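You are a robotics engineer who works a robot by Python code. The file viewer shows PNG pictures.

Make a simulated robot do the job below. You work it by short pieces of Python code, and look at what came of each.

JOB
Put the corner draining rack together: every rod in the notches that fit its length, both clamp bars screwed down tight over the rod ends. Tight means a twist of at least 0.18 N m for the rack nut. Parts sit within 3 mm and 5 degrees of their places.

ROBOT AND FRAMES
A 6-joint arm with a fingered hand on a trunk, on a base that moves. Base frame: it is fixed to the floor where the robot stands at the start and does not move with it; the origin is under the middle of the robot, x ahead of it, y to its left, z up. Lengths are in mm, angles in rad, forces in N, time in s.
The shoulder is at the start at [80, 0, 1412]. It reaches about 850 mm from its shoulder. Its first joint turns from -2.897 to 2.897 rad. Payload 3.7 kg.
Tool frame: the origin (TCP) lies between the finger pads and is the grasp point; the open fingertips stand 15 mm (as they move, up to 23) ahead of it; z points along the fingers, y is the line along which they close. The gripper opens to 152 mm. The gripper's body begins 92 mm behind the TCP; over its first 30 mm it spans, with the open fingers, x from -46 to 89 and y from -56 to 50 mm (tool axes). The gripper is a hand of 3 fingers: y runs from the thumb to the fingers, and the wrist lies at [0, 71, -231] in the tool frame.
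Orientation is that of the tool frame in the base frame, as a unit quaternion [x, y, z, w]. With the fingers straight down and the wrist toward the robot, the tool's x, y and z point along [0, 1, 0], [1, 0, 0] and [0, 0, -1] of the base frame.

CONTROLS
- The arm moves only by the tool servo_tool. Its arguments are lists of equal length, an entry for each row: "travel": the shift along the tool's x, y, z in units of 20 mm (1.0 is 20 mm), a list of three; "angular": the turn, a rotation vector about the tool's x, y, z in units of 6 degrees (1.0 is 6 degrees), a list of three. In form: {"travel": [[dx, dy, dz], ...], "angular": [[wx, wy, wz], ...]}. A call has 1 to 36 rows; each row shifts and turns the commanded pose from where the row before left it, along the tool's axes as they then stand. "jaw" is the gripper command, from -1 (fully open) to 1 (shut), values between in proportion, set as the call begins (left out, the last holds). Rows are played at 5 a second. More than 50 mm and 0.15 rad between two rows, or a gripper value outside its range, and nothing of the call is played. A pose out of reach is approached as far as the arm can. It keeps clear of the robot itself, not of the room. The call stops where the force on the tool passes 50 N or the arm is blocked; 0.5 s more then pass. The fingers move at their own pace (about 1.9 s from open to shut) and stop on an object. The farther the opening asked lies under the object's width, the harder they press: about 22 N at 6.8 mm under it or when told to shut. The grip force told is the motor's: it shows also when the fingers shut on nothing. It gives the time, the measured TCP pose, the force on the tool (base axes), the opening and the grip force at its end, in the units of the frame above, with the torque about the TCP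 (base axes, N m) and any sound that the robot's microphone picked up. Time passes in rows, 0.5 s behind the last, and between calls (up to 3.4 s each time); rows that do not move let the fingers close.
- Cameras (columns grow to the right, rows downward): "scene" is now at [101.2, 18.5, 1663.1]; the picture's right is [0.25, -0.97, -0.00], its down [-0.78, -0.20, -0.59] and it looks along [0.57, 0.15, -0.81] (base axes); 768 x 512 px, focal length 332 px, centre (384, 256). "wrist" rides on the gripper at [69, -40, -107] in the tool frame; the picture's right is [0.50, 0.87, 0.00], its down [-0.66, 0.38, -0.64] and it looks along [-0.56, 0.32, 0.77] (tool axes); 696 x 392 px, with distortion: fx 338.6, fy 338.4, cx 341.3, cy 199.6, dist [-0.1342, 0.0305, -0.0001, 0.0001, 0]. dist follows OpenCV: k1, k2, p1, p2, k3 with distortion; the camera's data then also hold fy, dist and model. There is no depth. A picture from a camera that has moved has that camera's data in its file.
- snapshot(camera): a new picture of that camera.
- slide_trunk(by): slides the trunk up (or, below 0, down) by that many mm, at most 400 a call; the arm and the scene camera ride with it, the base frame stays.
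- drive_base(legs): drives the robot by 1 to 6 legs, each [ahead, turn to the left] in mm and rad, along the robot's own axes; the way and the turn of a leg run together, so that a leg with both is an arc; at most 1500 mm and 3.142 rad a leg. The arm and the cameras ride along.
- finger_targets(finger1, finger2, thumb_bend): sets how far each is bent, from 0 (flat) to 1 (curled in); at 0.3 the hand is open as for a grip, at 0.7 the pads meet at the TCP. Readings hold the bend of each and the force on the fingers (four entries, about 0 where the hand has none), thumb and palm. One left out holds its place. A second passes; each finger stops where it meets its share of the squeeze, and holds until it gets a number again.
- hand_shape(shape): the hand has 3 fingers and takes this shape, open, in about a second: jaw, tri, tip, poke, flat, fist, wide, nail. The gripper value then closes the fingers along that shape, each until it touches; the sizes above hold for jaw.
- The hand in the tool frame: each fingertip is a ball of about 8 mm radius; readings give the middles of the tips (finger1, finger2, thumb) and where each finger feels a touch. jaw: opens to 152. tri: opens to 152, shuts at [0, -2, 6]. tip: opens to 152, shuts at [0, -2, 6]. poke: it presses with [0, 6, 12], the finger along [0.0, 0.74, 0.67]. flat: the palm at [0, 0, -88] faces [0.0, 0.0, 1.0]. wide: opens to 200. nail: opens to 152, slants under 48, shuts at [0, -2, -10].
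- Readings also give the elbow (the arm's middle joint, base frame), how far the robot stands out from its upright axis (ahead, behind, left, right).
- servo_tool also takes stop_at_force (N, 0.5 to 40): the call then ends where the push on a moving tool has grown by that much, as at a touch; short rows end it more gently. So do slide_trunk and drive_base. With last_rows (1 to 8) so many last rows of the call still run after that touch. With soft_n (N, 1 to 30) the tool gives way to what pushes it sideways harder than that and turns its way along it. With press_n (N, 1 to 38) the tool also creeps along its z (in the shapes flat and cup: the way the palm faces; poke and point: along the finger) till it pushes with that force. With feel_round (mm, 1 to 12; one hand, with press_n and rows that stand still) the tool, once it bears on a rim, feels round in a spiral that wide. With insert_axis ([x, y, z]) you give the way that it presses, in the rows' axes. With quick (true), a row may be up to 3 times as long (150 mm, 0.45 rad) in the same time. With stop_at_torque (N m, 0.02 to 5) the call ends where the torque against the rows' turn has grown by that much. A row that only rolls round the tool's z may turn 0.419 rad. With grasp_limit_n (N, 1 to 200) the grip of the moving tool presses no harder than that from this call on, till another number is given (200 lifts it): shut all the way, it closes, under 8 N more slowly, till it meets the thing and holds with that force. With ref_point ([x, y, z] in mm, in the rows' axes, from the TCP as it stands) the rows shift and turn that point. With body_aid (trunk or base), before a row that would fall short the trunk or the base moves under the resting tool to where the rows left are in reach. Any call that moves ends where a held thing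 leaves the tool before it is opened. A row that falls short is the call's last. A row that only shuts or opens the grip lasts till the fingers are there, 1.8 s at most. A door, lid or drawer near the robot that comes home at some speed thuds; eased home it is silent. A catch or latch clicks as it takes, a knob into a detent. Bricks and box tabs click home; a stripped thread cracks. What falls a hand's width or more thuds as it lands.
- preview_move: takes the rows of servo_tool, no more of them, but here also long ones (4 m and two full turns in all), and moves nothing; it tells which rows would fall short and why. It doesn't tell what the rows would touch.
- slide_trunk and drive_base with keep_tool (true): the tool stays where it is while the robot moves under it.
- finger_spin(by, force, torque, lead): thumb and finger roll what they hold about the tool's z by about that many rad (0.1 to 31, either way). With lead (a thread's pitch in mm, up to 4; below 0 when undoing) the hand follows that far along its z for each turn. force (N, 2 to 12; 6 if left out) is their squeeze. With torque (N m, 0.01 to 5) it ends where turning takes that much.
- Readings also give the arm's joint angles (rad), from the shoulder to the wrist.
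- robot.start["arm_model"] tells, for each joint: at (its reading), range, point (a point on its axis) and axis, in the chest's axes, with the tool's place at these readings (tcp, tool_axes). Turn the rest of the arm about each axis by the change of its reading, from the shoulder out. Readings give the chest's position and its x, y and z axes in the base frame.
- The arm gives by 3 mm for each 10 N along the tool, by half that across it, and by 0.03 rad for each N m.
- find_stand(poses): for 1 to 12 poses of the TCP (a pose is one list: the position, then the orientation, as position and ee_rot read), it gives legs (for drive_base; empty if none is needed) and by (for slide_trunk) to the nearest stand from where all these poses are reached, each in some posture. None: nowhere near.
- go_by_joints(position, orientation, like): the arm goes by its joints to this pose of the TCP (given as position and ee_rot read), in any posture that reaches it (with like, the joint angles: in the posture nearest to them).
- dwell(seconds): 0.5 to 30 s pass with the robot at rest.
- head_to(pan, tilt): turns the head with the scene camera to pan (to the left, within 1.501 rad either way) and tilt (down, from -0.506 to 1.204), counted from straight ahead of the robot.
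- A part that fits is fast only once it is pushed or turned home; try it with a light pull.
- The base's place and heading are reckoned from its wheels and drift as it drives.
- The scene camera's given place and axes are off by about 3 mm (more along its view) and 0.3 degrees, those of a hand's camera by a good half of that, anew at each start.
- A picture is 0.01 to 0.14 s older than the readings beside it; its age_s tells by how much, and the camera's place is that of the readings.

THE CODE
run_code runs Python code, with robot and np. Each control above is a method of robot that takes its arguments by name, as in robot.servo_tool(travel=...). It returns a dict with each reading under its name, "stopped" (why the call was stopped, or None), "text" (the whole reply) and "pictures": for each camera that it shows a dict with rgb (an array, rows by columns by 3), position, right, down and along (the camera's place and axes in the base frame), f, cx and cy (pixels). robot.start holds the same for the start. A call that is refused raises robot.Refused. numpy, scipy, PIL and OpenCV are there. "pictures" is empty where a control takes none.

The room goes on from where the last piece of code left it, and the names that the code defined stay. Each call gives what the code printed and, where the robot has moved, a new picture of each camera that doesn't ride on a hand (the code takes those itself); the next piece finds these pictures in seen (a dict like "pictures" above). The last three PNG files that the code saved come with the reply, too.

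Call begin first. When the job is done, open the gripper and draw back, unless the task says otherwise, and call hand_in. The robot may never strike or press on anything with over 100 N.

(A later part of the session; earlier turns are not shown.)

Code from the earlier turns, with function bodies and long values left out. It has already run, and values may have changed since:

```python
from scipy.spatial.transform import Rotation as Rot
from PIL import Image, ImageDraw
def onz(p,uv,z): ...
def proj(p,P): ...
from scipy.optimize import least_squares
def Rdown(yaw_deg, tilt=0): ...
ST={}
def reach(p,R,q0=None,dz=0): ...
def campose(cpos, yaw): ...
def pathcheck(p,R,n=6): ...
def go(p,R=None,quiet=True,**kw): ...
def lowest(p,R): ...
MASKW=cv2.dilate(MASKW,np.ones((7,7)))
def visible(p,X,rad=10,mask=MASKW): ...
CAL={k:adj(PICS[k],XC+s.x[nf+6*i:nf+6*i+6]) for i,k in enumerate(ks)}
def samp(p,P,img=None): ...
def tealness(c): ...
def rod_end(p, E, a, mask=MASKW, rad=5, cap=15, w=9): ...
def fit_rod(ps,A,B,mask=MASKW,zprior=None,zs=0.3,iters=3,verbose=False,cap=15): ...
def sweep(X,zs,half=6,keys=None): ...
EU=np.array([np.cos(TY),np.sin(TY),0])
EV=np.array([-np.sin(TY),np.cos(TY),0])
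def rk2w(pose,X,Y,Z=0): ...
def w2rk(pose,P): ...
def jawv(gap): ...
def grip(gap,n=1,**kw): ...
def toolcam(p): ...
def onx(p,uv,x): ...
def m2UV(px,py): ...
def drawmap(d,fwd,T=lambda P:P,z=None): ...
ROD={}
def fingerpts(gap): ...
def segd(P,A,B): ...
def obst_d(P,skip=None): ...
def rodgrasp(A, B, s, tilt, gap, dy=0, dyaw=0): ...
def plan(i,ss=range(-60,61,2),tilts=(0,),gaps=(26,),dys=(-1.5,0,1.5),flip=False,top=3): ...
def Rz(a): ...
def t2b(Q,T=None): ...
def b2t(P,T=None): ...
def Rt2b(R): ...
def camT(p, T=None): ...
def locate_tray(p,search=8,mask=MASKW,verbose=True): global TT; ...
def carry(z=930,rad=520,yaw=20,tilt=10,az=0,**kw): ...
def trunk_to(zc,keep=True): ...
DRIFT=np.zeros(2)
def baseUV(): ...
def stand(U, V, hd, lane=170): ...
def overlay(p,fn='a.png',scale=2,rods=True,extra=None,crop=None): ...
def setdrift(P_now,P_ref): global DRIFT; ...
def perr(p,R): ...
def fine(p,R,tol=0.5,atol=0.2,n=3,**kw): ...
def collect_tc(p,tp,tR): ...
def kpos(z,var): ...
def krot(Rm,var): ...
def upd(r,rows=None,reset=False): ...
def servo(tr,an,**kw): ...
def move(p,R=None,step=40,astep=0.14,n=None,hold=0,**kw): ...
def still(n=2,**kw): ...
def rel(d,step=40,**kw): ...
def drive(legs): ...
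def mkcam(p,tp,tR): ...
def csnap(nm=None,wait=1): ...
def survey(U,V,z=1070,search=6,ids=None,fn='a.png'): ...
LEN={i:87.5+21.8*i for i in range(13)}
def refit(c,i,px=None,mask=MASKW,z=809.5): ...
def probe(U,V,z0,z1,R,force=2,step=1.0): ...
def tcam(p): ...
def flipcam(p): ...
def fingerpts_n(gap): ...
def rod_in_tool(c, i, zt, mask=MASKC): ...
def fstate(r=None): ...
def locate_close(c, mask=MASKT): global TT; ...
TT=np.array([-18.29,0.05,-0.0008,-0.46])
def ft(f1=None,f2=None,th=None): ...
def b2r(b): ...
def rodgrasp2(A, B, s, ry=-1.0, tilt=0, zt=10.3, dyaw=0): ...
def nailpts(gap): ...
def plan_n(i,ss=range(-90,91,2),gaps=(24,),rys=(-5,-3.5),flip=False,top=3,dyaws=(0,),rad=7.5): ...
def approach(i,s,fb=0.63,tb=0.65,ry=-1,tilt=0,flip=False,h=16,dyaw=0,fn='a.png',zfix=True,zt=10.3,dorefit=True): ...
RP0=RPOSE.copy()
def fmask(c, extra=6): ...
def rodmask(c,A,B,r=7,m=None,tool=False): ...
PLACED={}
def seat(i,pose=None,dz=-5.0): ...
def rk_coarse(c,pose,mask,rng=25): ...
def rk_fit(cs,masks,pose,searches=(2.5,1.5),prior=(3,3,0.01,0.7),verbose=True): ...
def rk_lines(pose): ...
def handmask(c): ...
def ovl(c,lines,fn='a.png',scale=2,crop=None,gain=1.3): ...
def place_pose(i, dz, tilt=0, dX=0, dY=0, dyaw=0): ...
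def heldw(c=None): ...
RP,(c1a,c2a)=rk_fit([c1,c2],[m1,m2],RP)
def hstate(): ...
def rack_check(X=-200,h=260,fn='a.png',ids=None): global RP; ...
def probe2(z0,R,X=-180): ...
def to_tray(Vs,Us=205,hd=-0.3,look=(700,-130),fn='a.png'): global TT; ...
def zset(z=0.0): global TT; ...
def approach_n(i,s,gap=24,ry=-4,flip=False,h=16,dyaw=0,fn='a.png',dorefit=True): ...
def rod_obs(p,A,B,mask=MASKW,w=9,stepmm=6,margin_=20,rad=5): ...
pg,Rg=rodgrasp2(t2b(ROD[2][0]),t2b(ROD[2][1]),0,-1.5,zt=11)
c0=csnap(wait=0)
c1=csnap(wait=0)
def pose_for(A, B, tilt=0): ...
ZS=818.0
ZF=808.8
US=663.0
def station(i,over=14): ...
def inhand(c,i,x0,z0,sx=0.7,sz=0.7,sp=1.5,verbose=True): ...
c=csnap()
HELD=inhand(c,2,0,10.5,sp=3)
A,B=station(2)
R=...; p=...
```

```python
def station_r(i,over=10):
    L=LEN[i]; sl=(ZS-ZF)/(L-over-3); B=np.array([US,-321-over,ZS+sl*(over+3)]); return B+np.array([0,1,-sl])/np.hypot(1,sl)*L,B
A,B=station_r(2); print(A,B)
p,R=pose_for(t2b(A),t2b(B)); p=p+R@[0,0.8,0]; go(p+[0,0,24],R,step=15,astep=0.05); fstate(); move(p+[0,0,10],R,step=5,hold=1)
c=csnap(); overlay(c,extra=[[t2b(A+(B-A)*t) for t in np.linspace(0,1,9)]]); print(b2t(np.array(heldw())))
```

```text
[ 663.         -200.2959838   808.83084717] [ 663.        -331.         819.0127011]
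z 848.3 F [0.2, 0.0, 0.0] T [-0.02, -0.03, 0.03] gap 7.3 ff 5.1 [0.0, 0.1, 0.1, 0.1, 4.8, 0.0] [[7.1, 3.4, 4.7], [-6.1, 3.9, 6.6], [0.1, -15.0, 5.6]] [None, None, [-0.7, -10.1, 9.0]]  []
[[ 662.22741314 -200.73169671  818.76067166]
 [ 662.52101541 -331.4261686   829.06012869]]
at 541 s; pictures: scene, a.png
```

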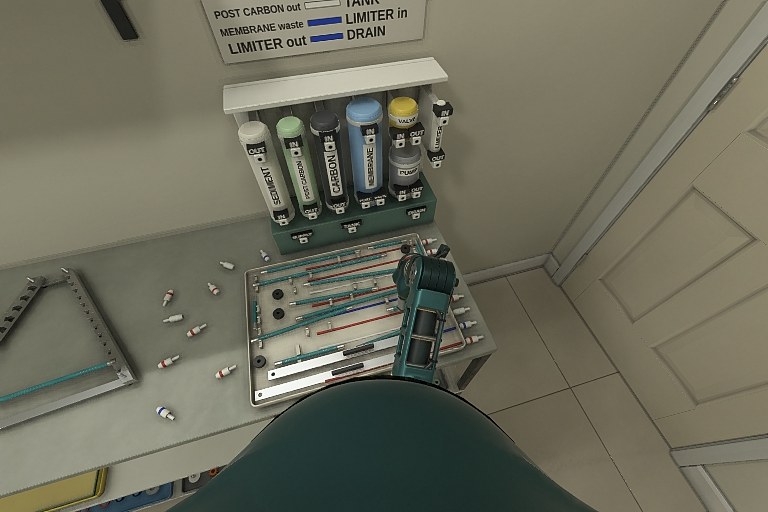

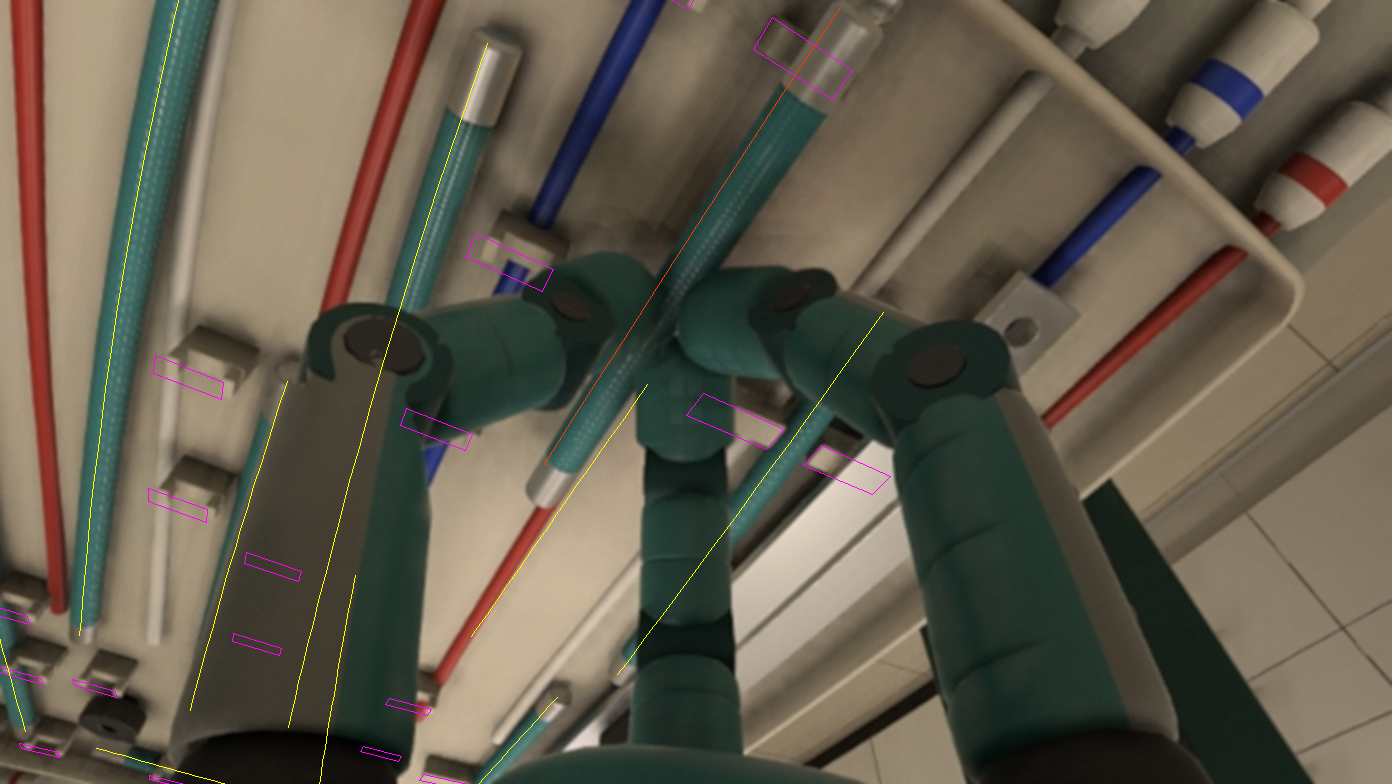

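```python
move(p+[0,0,-2],R,step=1,stop_at_force=2); fstate(); print(b2t(np.array(heldw())))
c0=csnap()
grip(26); still(3); c1=csnap()
Image.fromarray(np.vstack([c0['rgb'],c1['rgb']])).resize((1392,1568),Image.LANCZOS).save('a.png')
ROD[2]=[A.copy(),B.copy()]
```

```text
z 828.3 F [0.8, -0.4, 1.4] T [-0.01, 0.03, 0.03] gap 7.3 ff 4.8 [0.0, 0.0, 0.0, 0.0, 5.0, 0.0] [[7.1, 3.4, 4.7], [-6.1, 3.9, 6.6], [0.1, -15.0, 5.6]] [None, None, [0.2, -10.0, 10.0]] stopped in row 9: the force on the tool changed by as much as was asked; the commanded pose now lies on the row's line, as far along as the tool got ["stopped in row 9: the force on the tool changed by as much as was asked; the commanded pose now lies on the row's line, as far along as the tool got"]
[[ 661.95105956 -200.68703602  812.11821917]
 [ 662.39399665 -331.33628342  822.97123528]]
at 546 s; pictures: scene, a.png
```

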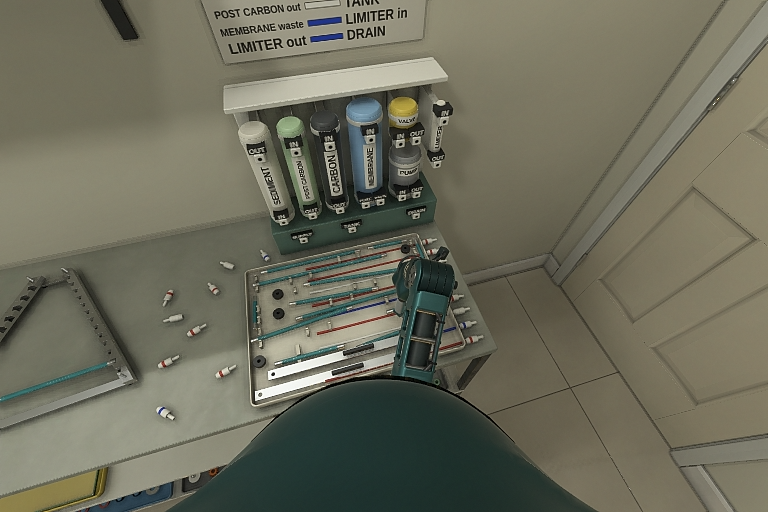

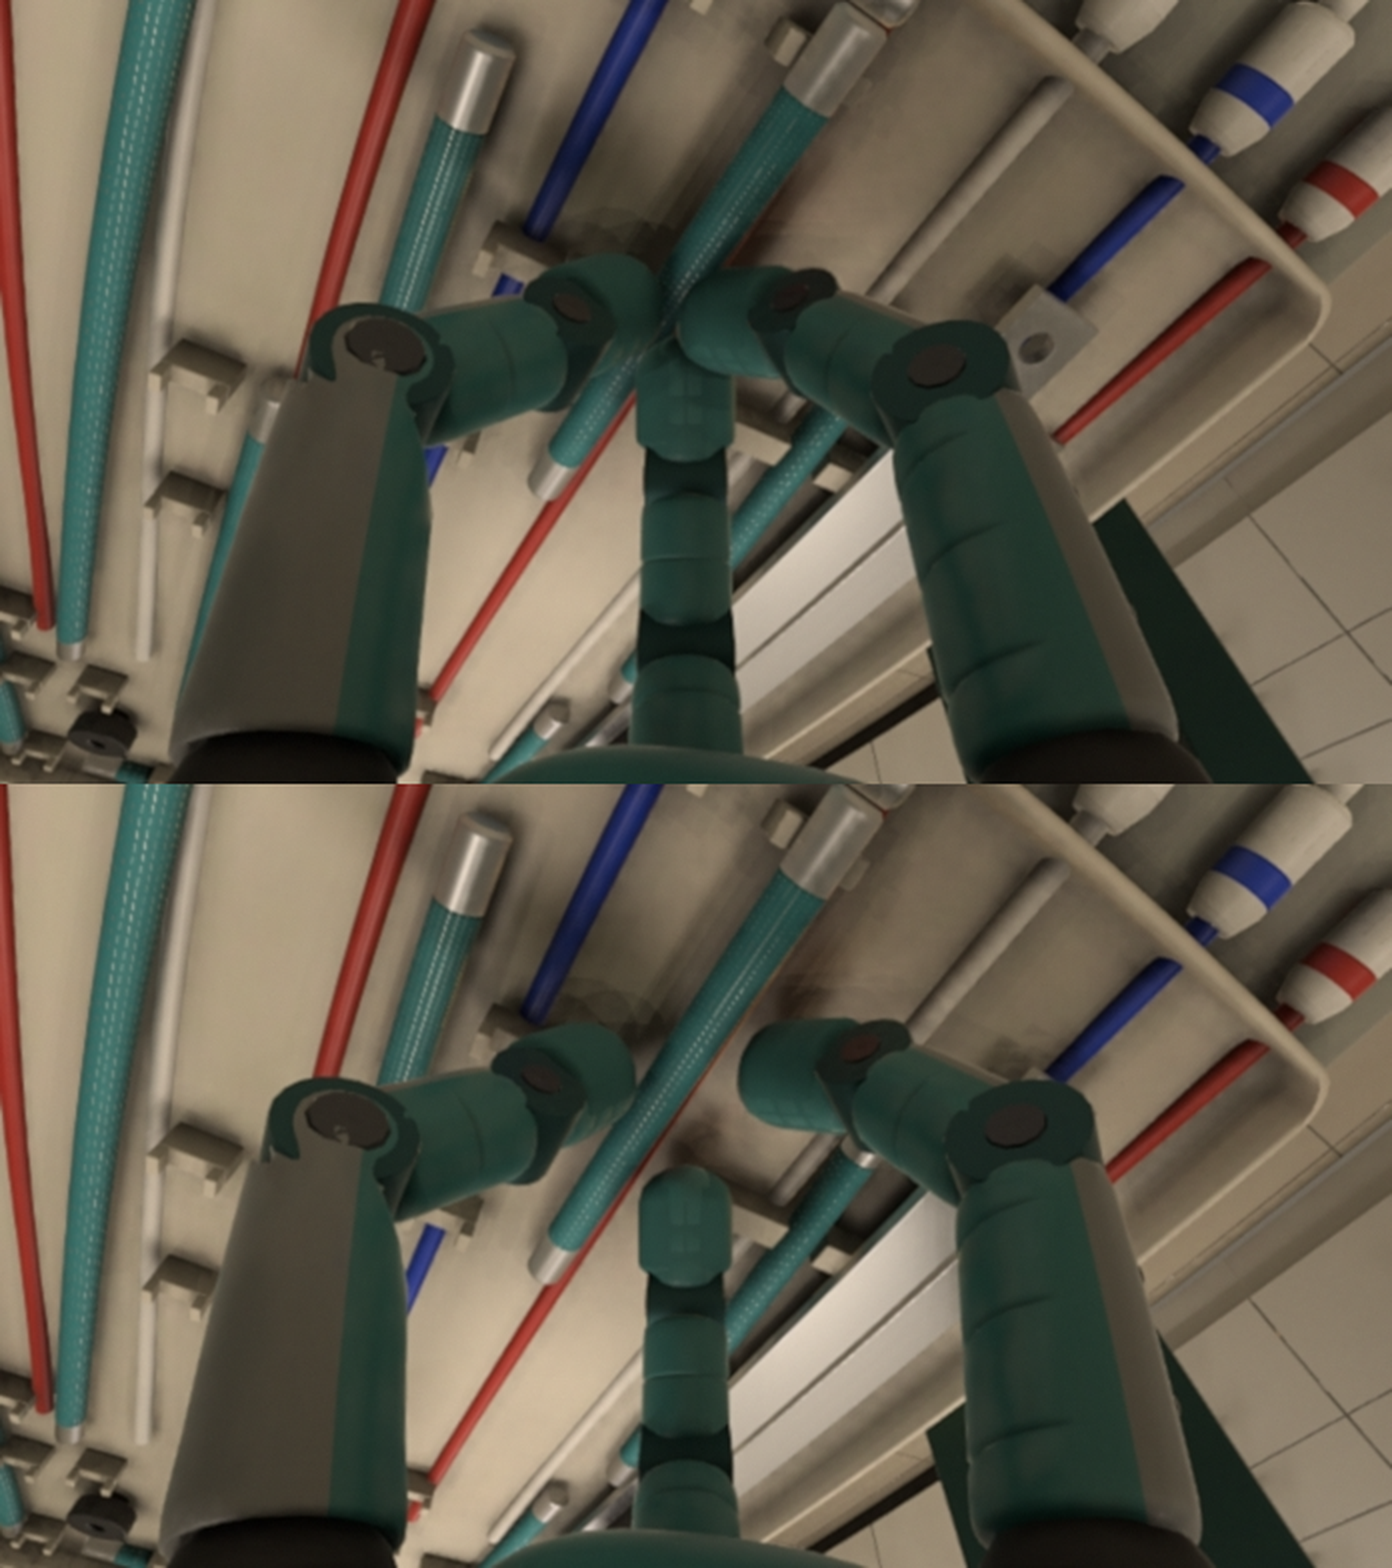

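```python
HELD=None
rel([0,0,25],step=10); cs=[c1]; p0=ST['p'].copy()
go(t2b([700,-280,865]),Rdown(7)); cs.append(csnap(wait=2))
go(t2b([610,-280,865]),Rdown(7)); cs.append(csnap(wait=2))
A_,B_=t2b(A),t2b(B)
for it in range(1):
    f=fit_rod(cs,A_,B_,fmask(cs[-1],2)); print(b2t(f['A']),b2t(f['B']),f['L'],f['n'],f['rms'],f['na'],f['nb'],f['sa'],f['sb'])
Image.fromarray(np.vstack([cs[1]['rgb'],cs[2]['rgb']])).resize((1392,1568),Image.LANCZOS).save('a.png')
```

```text
[ 661.05597875 -199.96106673  809.70945034] [ 660.38918103 -329.94756132  818.47215106] 130.28322347643697 47 0.08221962160005347 1 2 0.0 0.2660821519792069
at 550 s; pictures: scene, a.png
```

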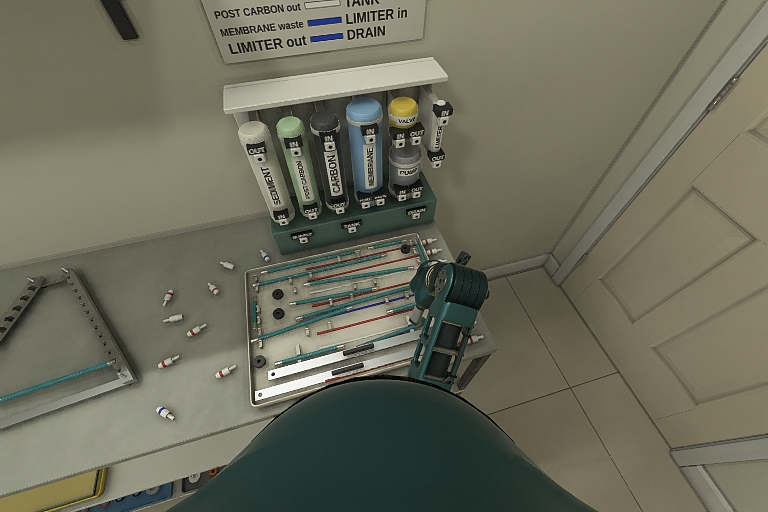

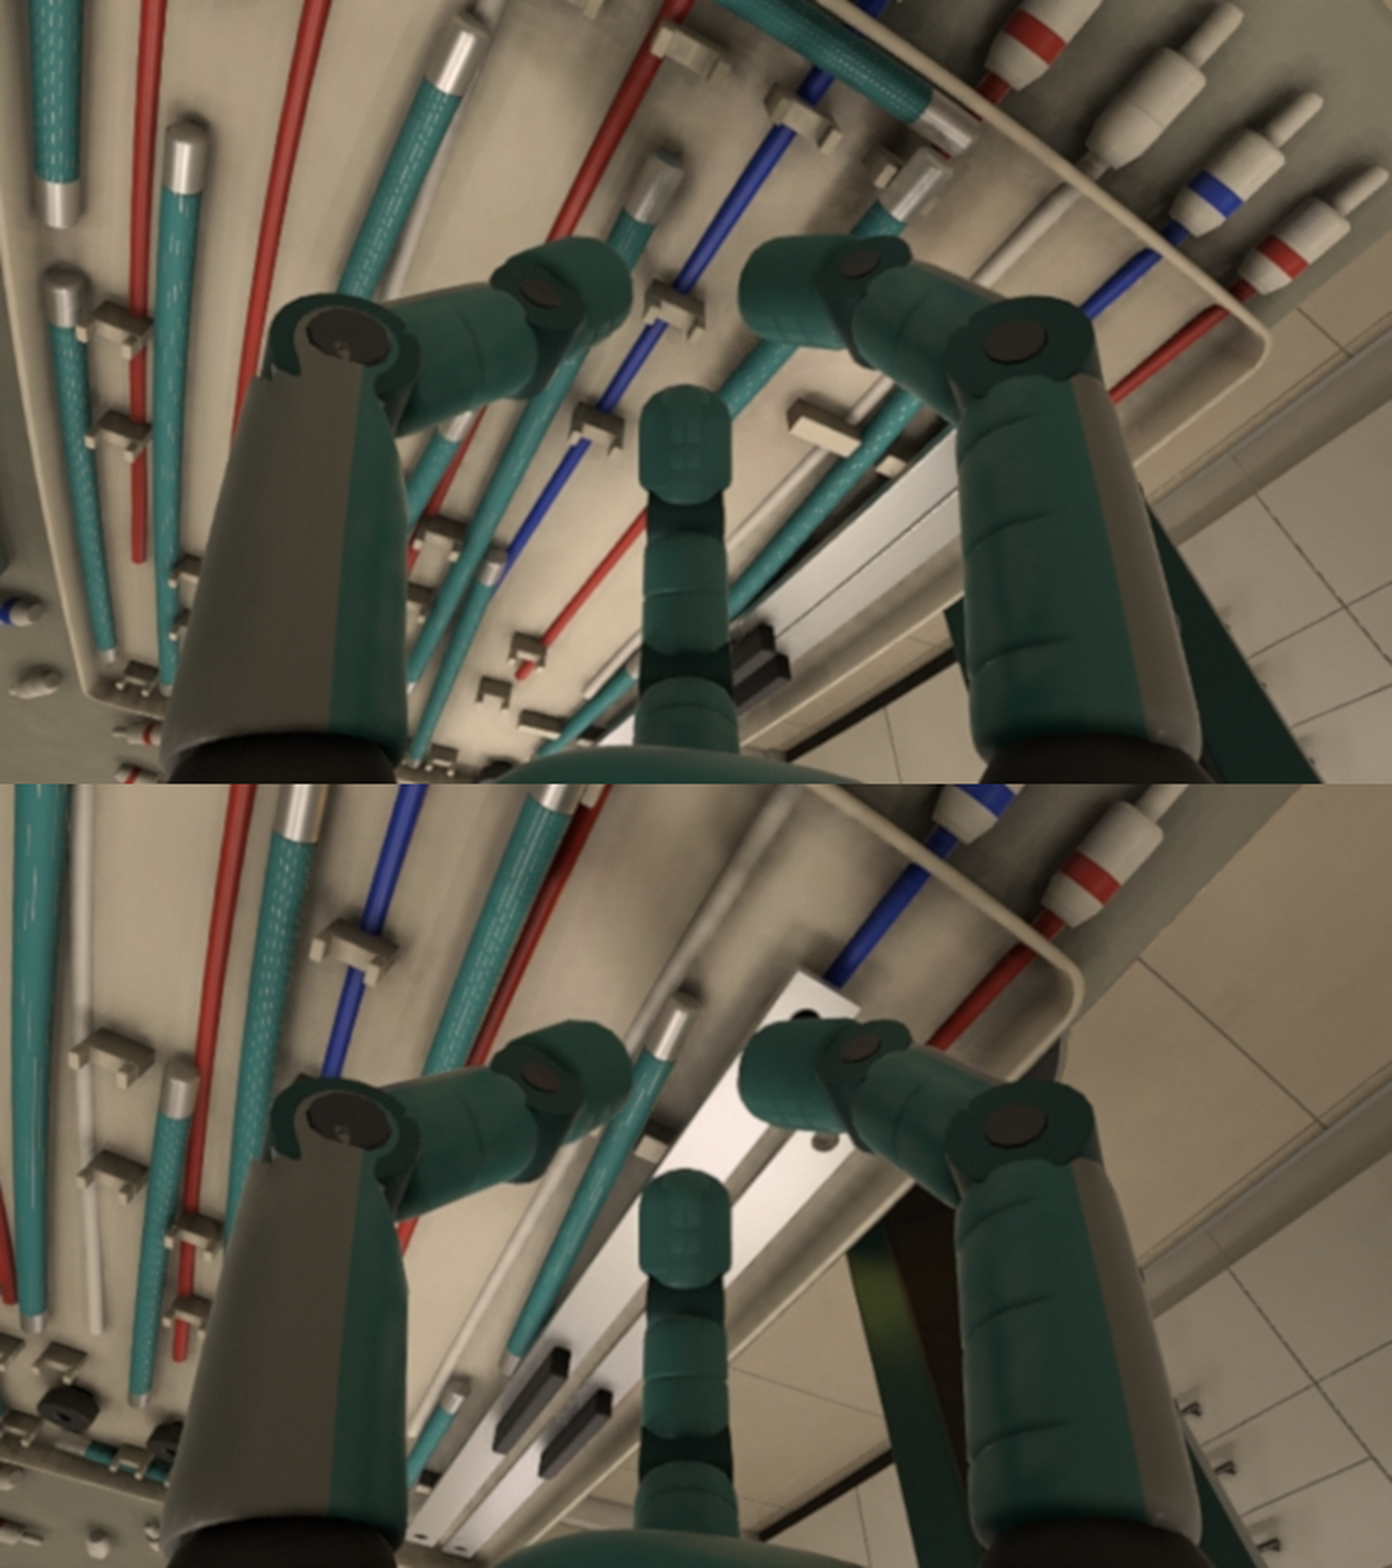

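```python
ROD[2]=[b2t(f['A']),b2t(f['B'])]
def firm(i,s=0,zt=6.5,ry=-1.0,tb=0.645,fb=0.63,fn='a.png',lift=70):
    global HELD
    if ST['r']['shape'] not in('tip','fingers'):
        upd(robot.hand_shape(shape='tip')); grip(30)
    still(1,grasp_limit_n=200)
    ft(fb,fb,tb); still(1)
    A,B=[t2b(P) for P in ROD[i]]; pg,Rg=rodgrasp2(A,B,s,ry,zt=zt)
    if np.linalg.norm((ST['p']-pg)[:2])>12:
        if ST['p'][2]<858: rel([0,0,860-ST['p'][2]])
        go([pg[0],pg[1],860],Rg)
    go(pg+[0,0,14],Rg,step=15); still(1)
    move(pg,Rg,step=1.5,stop_at_force=2); fstate()
    if 'stopped in' in ST['r']['text']: rel([0,0,0.7])
    c=csnap(); 
    loc=[ST['R'].T@(P-ST['p']) for P in (A,B)]; x0=(loc[0][0]+loc[1][0])/2; z0=loc[0][2]+(loc[1][2]-loc[0][2])*(-loc[0][0])/(loc[1][0]-loc[0][0])
    print('rod in tool',np.round(loc,1).tolist())
    if z0>9.5: print('too high, not closing'); return None
    ft(th=0.72); still(2); fstate()
    if ST['r']['finger forces'][4]<12: print('weak grip'); return None
    rel([0,0,6],step=2); rel([0,0,lift-6],step=12,hold=3); fstate()
    HELD=[np.array([l[0],1.2,l[2]]) for l in loc]
    c=csnap(); HELD=inhand(c,i,x0,z0); ST['x0']=x0;ST['z0']=z0
    if fn: ovl(c,[[heldw(c)[0]+(heldw(c)[1]-heldw(c)[0])*t for t in np.linspace(0,1,20)]],fn)
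    return c
c=firm(2,4,zt=7)
```

```text
z 821.4 F [0.0, -0.5, 0.1] T [-0.02, -0.01, 0.0] gap 20.0 ff 0.1 [0.1, 0.0, 0.1, 0.0, 0.2, 0.1] [[18.3, 10.4, 6.1], [-19.2, 10.4, 6.0], [-0.1, -19.0, 6.7]] None  []
rod in tool [[-68.7, -1.2, 7.0], [61.6, -1.1, 7.0]]
z 822.9 F [2.97, 0.17, 0.77] T [-0.04, 0.01, 0.15] gap 13.0 ff 20.6 [6.5, 13.0, 0.0, 0.1, 22.1, 0.0] [[19.4, 11.5, 6.0], [-19.8, 11.9, 6.2], [0.0, -9.3, 5.6]] [[18.8, 4.9, 7.1], [-20.7, 5.3, 7.0], [0.1, -3.8, 6.8]]  []
z 892.8 F [-0.19, 0.22, -0.37] T [0.0, -0.02, 0.0] gap 12.9 ff 16.2 [8.2, 8.0, 0.0, 0.0, 16.0, 0.0] [[19.5, 11.4, 6.8], [-19.3, 11.0, 7.1], [0.0, -9.3, 5.6]] [[19.1, 6.3, 7.1], [-20.4, 5.8, 8.1], [-0.6, -3.7, 7.7]]  []
inhand [-69.1   1.6  10.3] [61.8  0.1  4.4] n 13 x [ 18. 111.] ends [-1, 1] res 0.15 [-0.3 -0.1  1.7  0.1  0.2 -0.2  0.1]
at 561 s; pictures: scene, a.png
```

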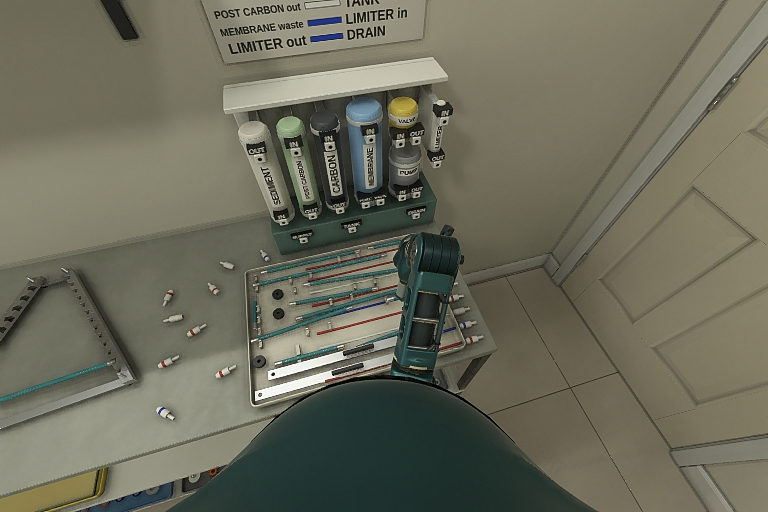

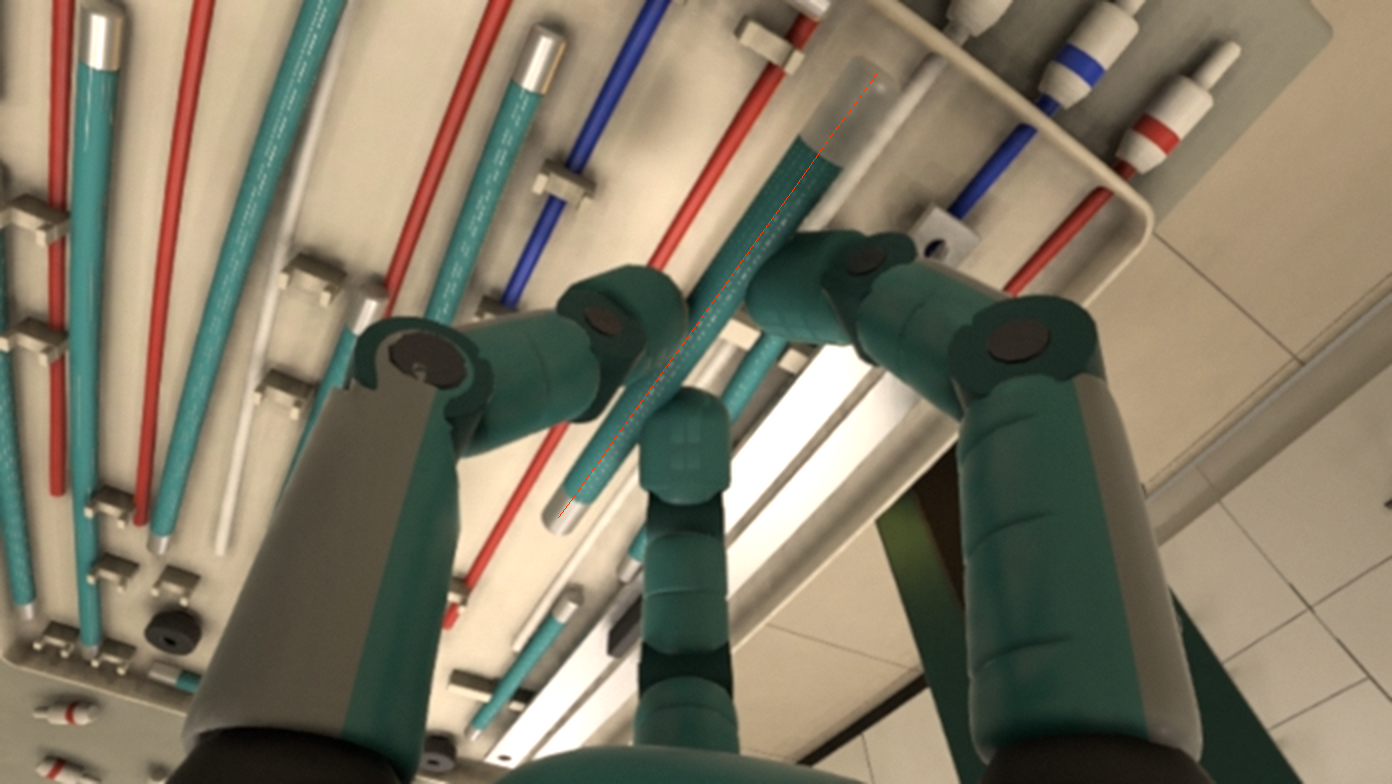

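```python
def rack_guess():
    global RP
    d=DRIFT[0]*EU+DRIFT[1]*EV; RP=RP0.copy(); RP[:2]+=d[:2]; RP[2]+=TT[2]
def find_rack(X=-160,Y=-130,h=125,fn='a.png',rng=30):
    global RP
    p=rk2w(RP,X,Y,h); R=Rdown(np.degrees(RP[2]),10); go(p,R); c=csnap(wait=2); m=handmask(c)
    for j in PLACED: rodmask(c,*seat(j,dz=-3.9),6,m) if False else None
    sc,RP=rk_coarse(c,RP,m,rng)
    RP,(ca,)=rk_fit([c],[m],RP,(3,2,1.5)); print('score',round(sc,1))
    setdrift(np.r_[RP[:2],0],np.r_[RP0[:2],0])
    if fn: ovl(ca,rk_lines(RP),fn)
    return c,m
def to_rack(i,Us=205,Vs=None):
    U=953-25*i; Vs=Vs or 590+0.22*(U-290)+10
    carry(z=920); stand(Us,Vs,-0.15); fstate(); rack_guess()
    return find_rack()
def hover(i,c1,m1,tilt=0,fn='b.png'):
    global RP,HELD
    HELD=inhand(c1,i,ST['x0'],ST['z0'])
    p,R=place_pose(i,55,tilt); go(p,R); p,R=place_pose(i,13,tilt); go(p,R,step=12); c2=csnap(wait=2); m2=handmask(c2)
    RP,(c1a,c2a)=rk_fit([c1,c2],[m1,m2],RP)
    HELD=inhand(c2,i,ST['x0'],ST['z0']); hstate()
    if fn: ovl(c2a,rk_lines(RP)+[[heldw(c2)[0]+(heldw(c2)[1]-heldw(c2)[0])*t for t in np.linspace(0,1,20)]],fn)
    return c2
c1,m1=to_rack(2)
for tl in (0,10,15,20):
    p,R=place_pose(2,0,tl); q,e=reach(p,R); print(tl,q.round(2),round(e,1))
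print(baseUV())
```

```text
stand [207. 748.] -0.139
z 922.7 F [0.3, -0.1, -0.3] T [-0.01, 0.01, -0.02] gap 12.5 ff 16.0 [7.9, 7.7, 0.0, 0.0, 15.3, 0.1] [[19.5, 11.4, 6.8], [-19.3, 11.0, 7.1], [-0.4, -7.9, 5.6]] [[18.2, 5.8, 6.3], [-19.7, 5.8, 7.5], [0.9, -4.2, 7.1]]  []
rack [829.8923, 705.0047, 0.2386, 827.2918] d [-0.299, 0.664, 0.004, 0.122] [55] res 0.13
score 12.5
0 [ 0.17  1.09  0.    0.24  0.45 -0.71  2.5 ] 5.9
10 [ 0.2   0.82  0.    0.74  0.51 -0.82  2.51] 0.0
15 [ 0.21  0.74  0.    0.87  0.58 -0.8   2.47] 0.0
20 [ 0.23  0.67  0.    0.96  0.66 -0.76  2.4 ] 0.0
[212.30960617 753.76689699]
at 581 s; pictures: scene, a.png
```

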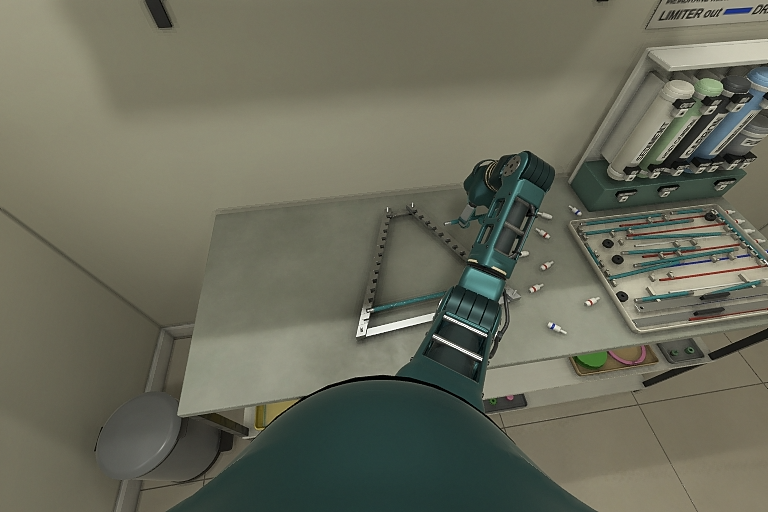

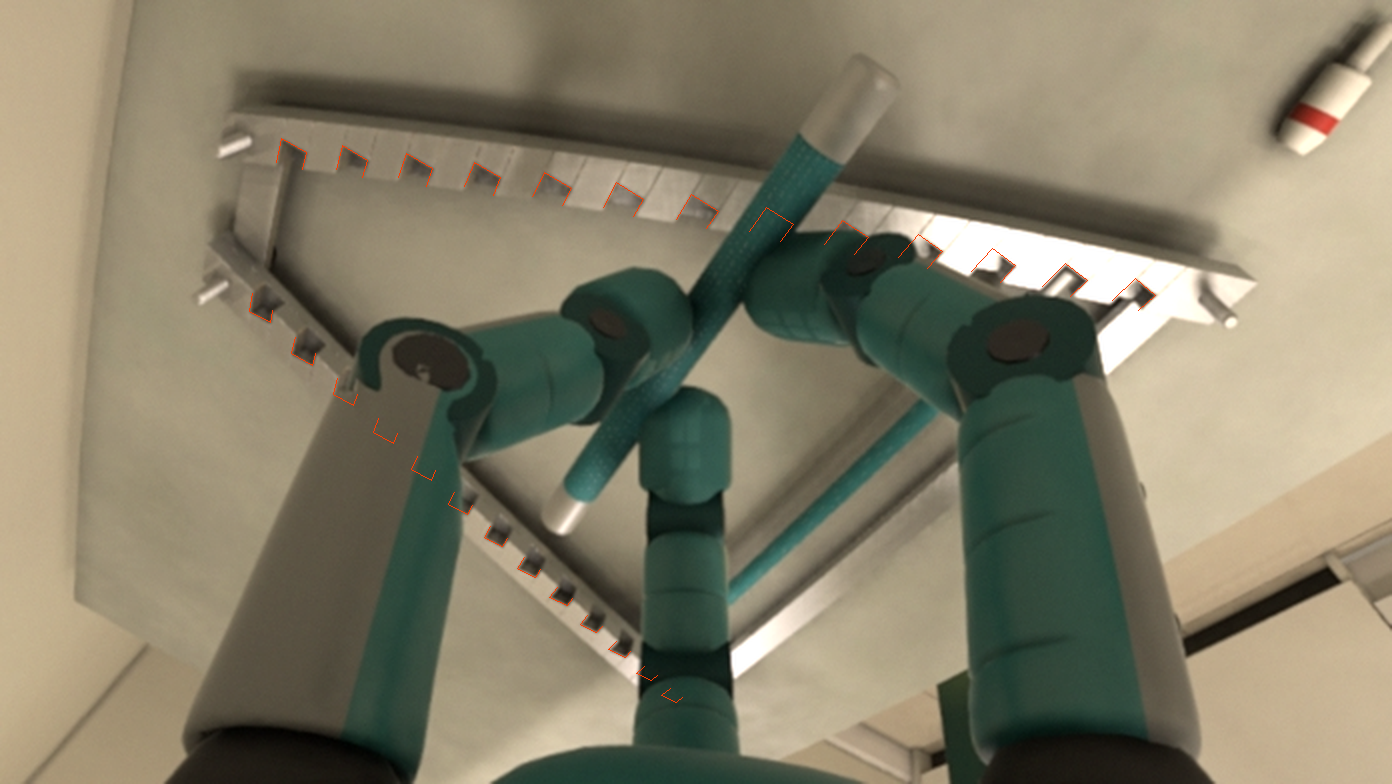

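```python
ST['z0']+=1
def lower(i,tilt=0,dX=0,dY=0,force=2.5,fn='a.png'):
    p,R=place_pose(i,9,tilt,dX,dY); move(p,R,hold=2)
    p,R=place_pose(i,-7,tilt,dX,dY); move(p,R,step=1.0,stop_at_force=force); still(3); hstate()
    c=csnap(wait=0)
    if fn: ovl(c,[],fn)
    return w2rk(RP,np.array(heldw()))[:,2].mean()
c2=hover(2,c1,m1,12)
print(lower(2,12))
```

```text
inhand [-69.1   1.5  10.6] [61.9  0.3  6.1] n 13 x [ 18. 111.] ends [-1, 1] res 0.17 [-0.3 -0.   1.3 -0.   0.2 -0.2  0.1]
!! stopped in row 5: the held thing left the tool; the commanded pose is now the measured one []
rack [830.1348, 705.1193, 0.2381, 826.8665] d [0.243, 0.115, -0.0, -0.425] [55, 19] res 0.12
code71:25: RuntimeWarning: Mean of empty slice.
  if verbose: print('inhand',(A*F).round(1),(B*F).round(1),'n',len(ob),'x',np.round([min([o[3] for o in ob] or [0]),max([o[3] for o in ob] or [0])]),'ends',[e[0] for e in Es],'res',np.abs(s.fun[:len(ob)]).mean().round(2),s.fun[len(ob):].round(1))
inhand [-69.1   0.9   8. ] [62.   0.9  8. ] n 0 x [0 0] ends [] res nan [0. 0. 0. 0. 0.]
[[-49.3, 65.8, 15.6], [-49.3, -65.3, 11.2]] F [-0.26, 0.08, -0.13] T [-0.01, 0.0, 0.03] ff 0.1   []
[[-53.2, 65.5, -6.0], [-53.2, -65.6, -6.0]] F [-0.29, -0.02, -0.11] T [0.01, -0.03, 0.0] ff 0.1   []
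-5.965139414226371
at 590 s; pictures: scene, b.png, a.png
```

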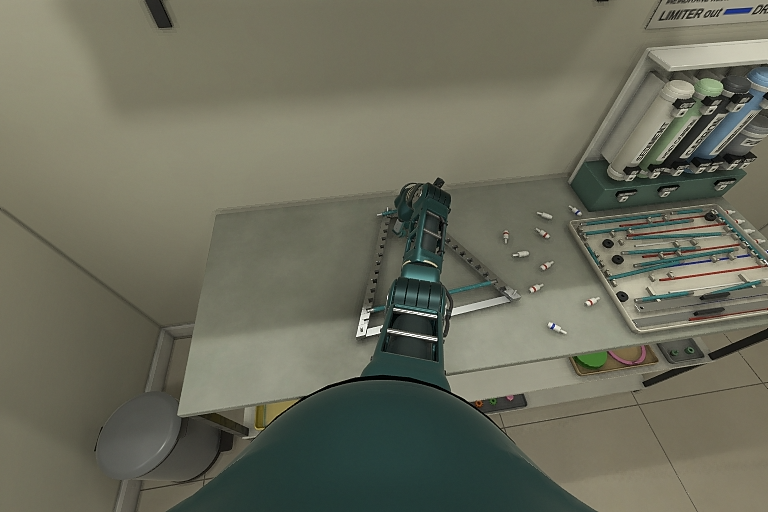

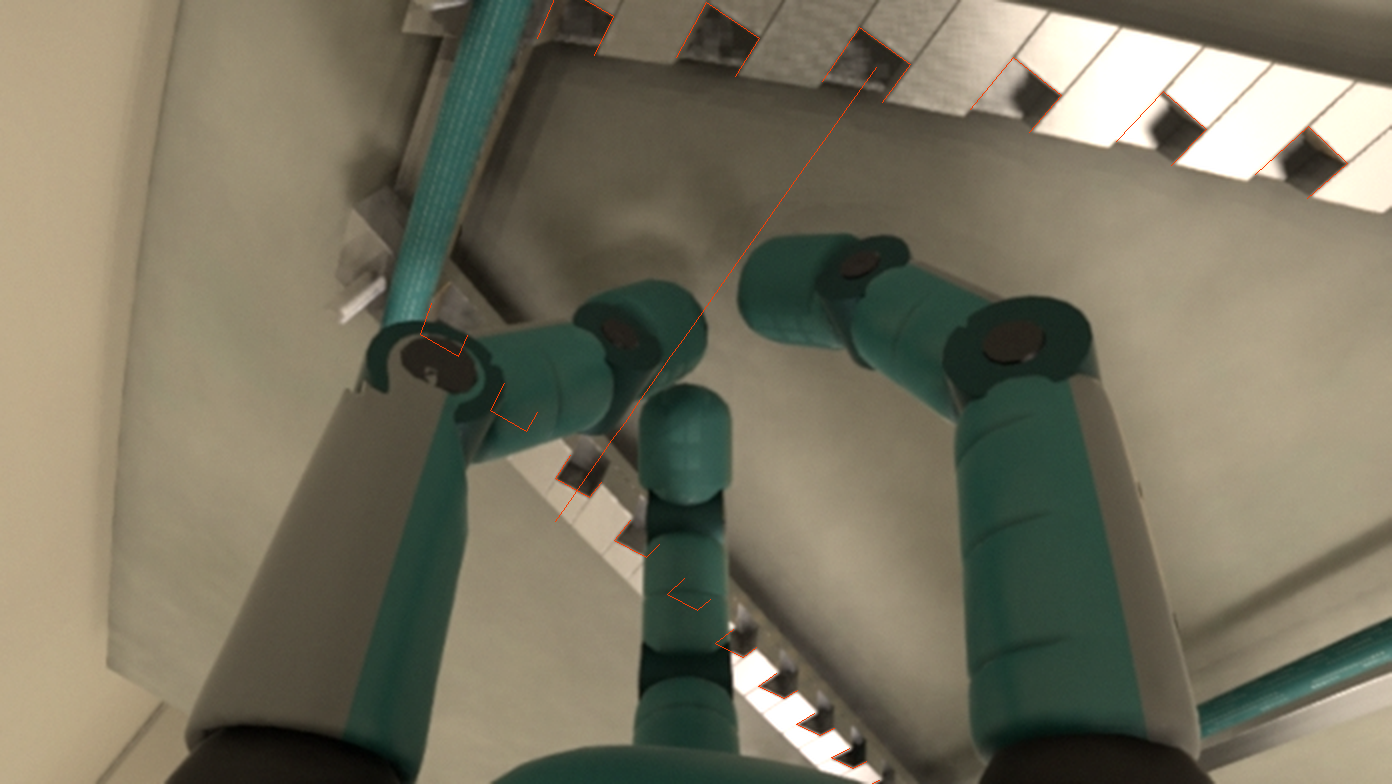

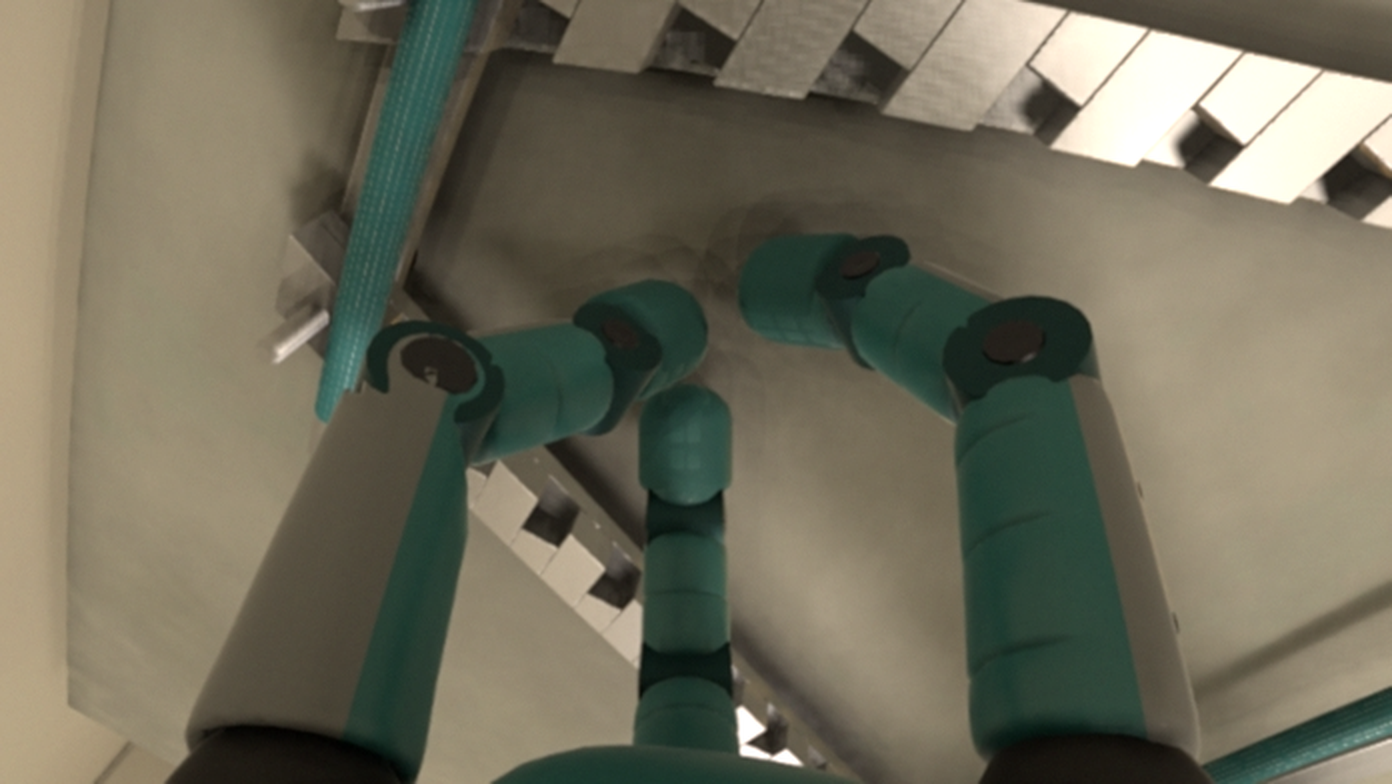

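```python
HELD=None
rel([0,0,70],step=15); upd(robot.hand_shape(shape='wide'))
cs=[]
for X,Y in ((-70,0),(0,0)):
    p,R=campose(rk2w(RP,X,Y,235),np.degrees(RP[2])-8); print(pathcheck(p,R)[:2],lowest(p,R)); go(p,R); cs.append(csnap(wait=2))
RP,cs=rk_fit(cs,[MASKW]*2,RP)
ovl(cs[0],rk_lines(RP),crop=(200,30,500,230),scale=4)
```

```text
(np.float64(4.615697293463108e-11), 0.5441588974046319) 857.6148364776052
(np.float64(2.0575405381869327e-11), 0.7399566485931655) 857.6148364776052
rack [830.7161, 704.2035, 0.238, 827.1093] d [0.581, -0.916, -0.0, 0.243] [59, 42] res 0.08
at 597 s; pictures: scene, a.png
```

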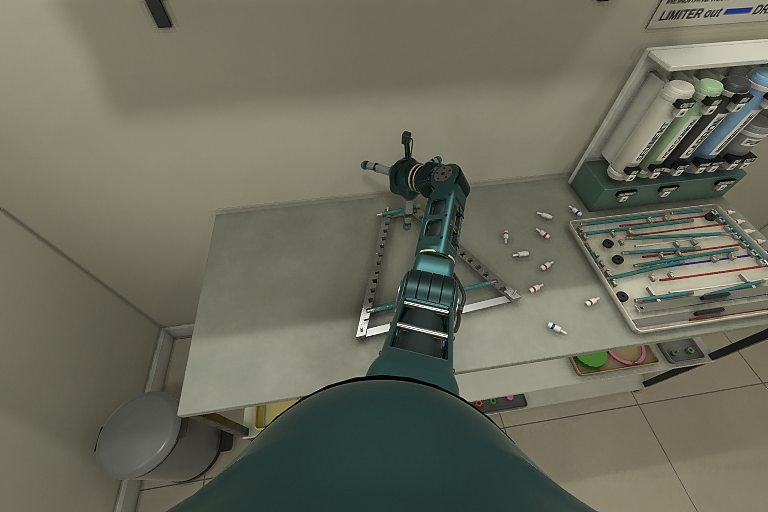

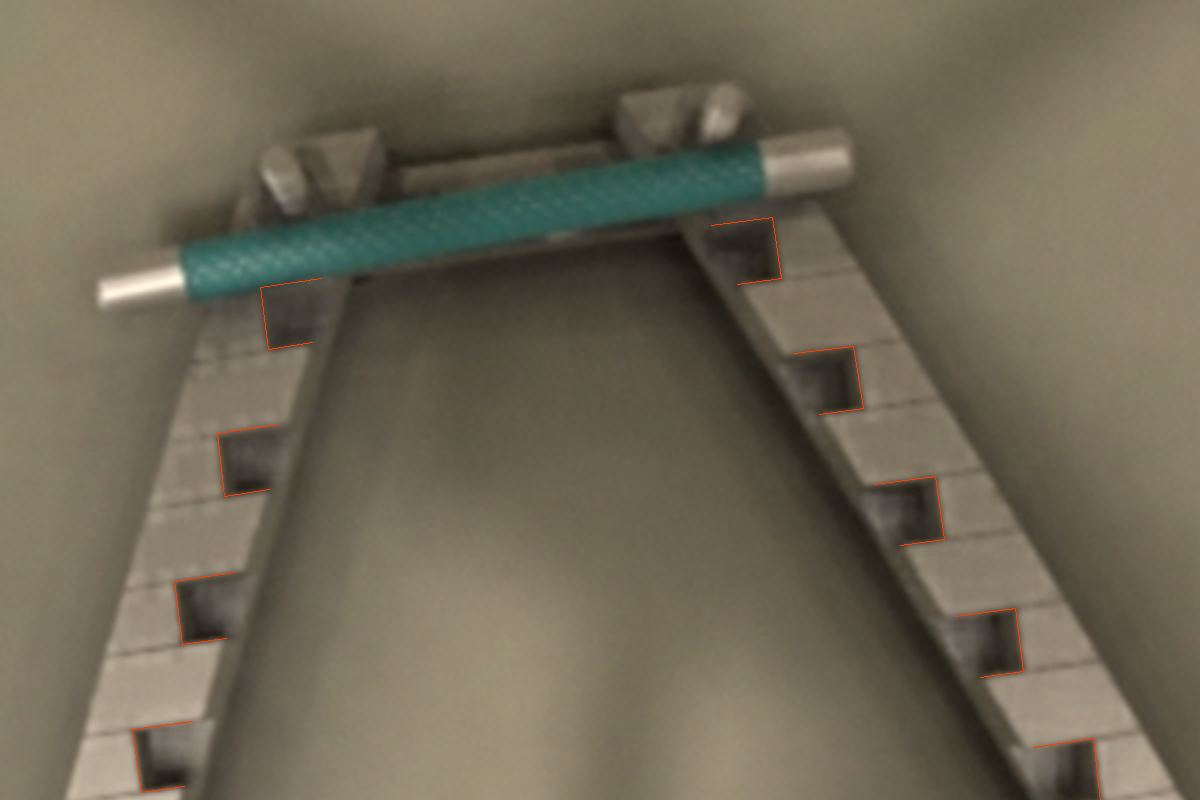

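```python
A=onz(cs[0],(200+98/4,30+292/4),RP[3]+5);B=onz(cs[0],(200+852/4,30+157/4),RP[3]+5)
f=fit_rod(cs,A,B,zprior=RP[3]+5); print(w2rk(RP,f['A']),w2rk(RP,f['B']),f['L'],f['na'],f['nb'],f['sa'],f['sb'])
RA,RB=f['A'],f['B']
print('crossbar',sweep(((200+500/4,30+160/4),'x0'),np.arange(805,827,1.),half=6,keys=['x1']) if CAL.update({'x0':cs[0],'x1':cs[1]}) is None else 0)
s_=w2rk(RP,(RA+RB)/2)[1]
for dz in (0,-60,-100):
  for tl in (10,15,20,25):
    pg,Rg=rodgrasp2(RA,RB,s_,-1,tl,zt=4.5); q,e=reach(pg,Rg,dz=dz); q2,e2=reach(pg+[0,0,30],Rg,dz=dz); print(dz,tl,q.round(2),round(e,1),round(e2,1))
```

```text
[ 8.01303949 72.38995868  5.00249697] [ 13.40763615 -58.66022487   4.99379823] 131.16116939691338 2 2 0.03236756604164803 0.01825803648680413
crossbar (np.float64(811.0), np.float64(0.79), array([858.6, 711.4, 811. ]))
0 10 [ 0.13  1.06  0.    0.24  0.67 -0.51  2.26] 21.2 12.5
0 15 [ 0.15  1.04  0.    0.24  0.83 -0.47  2.11] 12.7 3.4
0 20 [ 0.16  1.02  0.    0.24  1.03 -0.45  1.92] 5.2 0.0
0 25 [ 0.18  0.95  0.    0.35  1.15 -0.47  1.83] 0.0 0.0
-60 10 [ 0.14  1.17  0.    0.24  0.56 -0.64  2.39] 5.2 0.0
-60 15 [ 0.15  1.02  0.    0.52  0.57 -0.71  2.42] 0.0 0.0
-60 20 [ 0.17  0.91  0.    0.71  0.62 -0.73  2.41] 0.0 0.0
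-60 25 [ 0.18  0.83  0.    0.83  0.7  -0.7   2.36] 0.0 0.0
-100 10 [ 0.14  1.14  0.    0.45  0.45 -0.82  2.53] 0.0 0.0
-100 15 [ 0.15  1.    0.    0.72  0.48 -0.87  2.55] 0.0 0.0
-100 20 [ 0.17  0.91  0.    0.87  0.54 -0.85  2.53] 0.0 0.0
-100 25 [ 0.18  0.84  0.    0.97  0.6  -0.81  2.49] 0.0 0.0
at 597 s; pictures: none, as the robot has not moved
```

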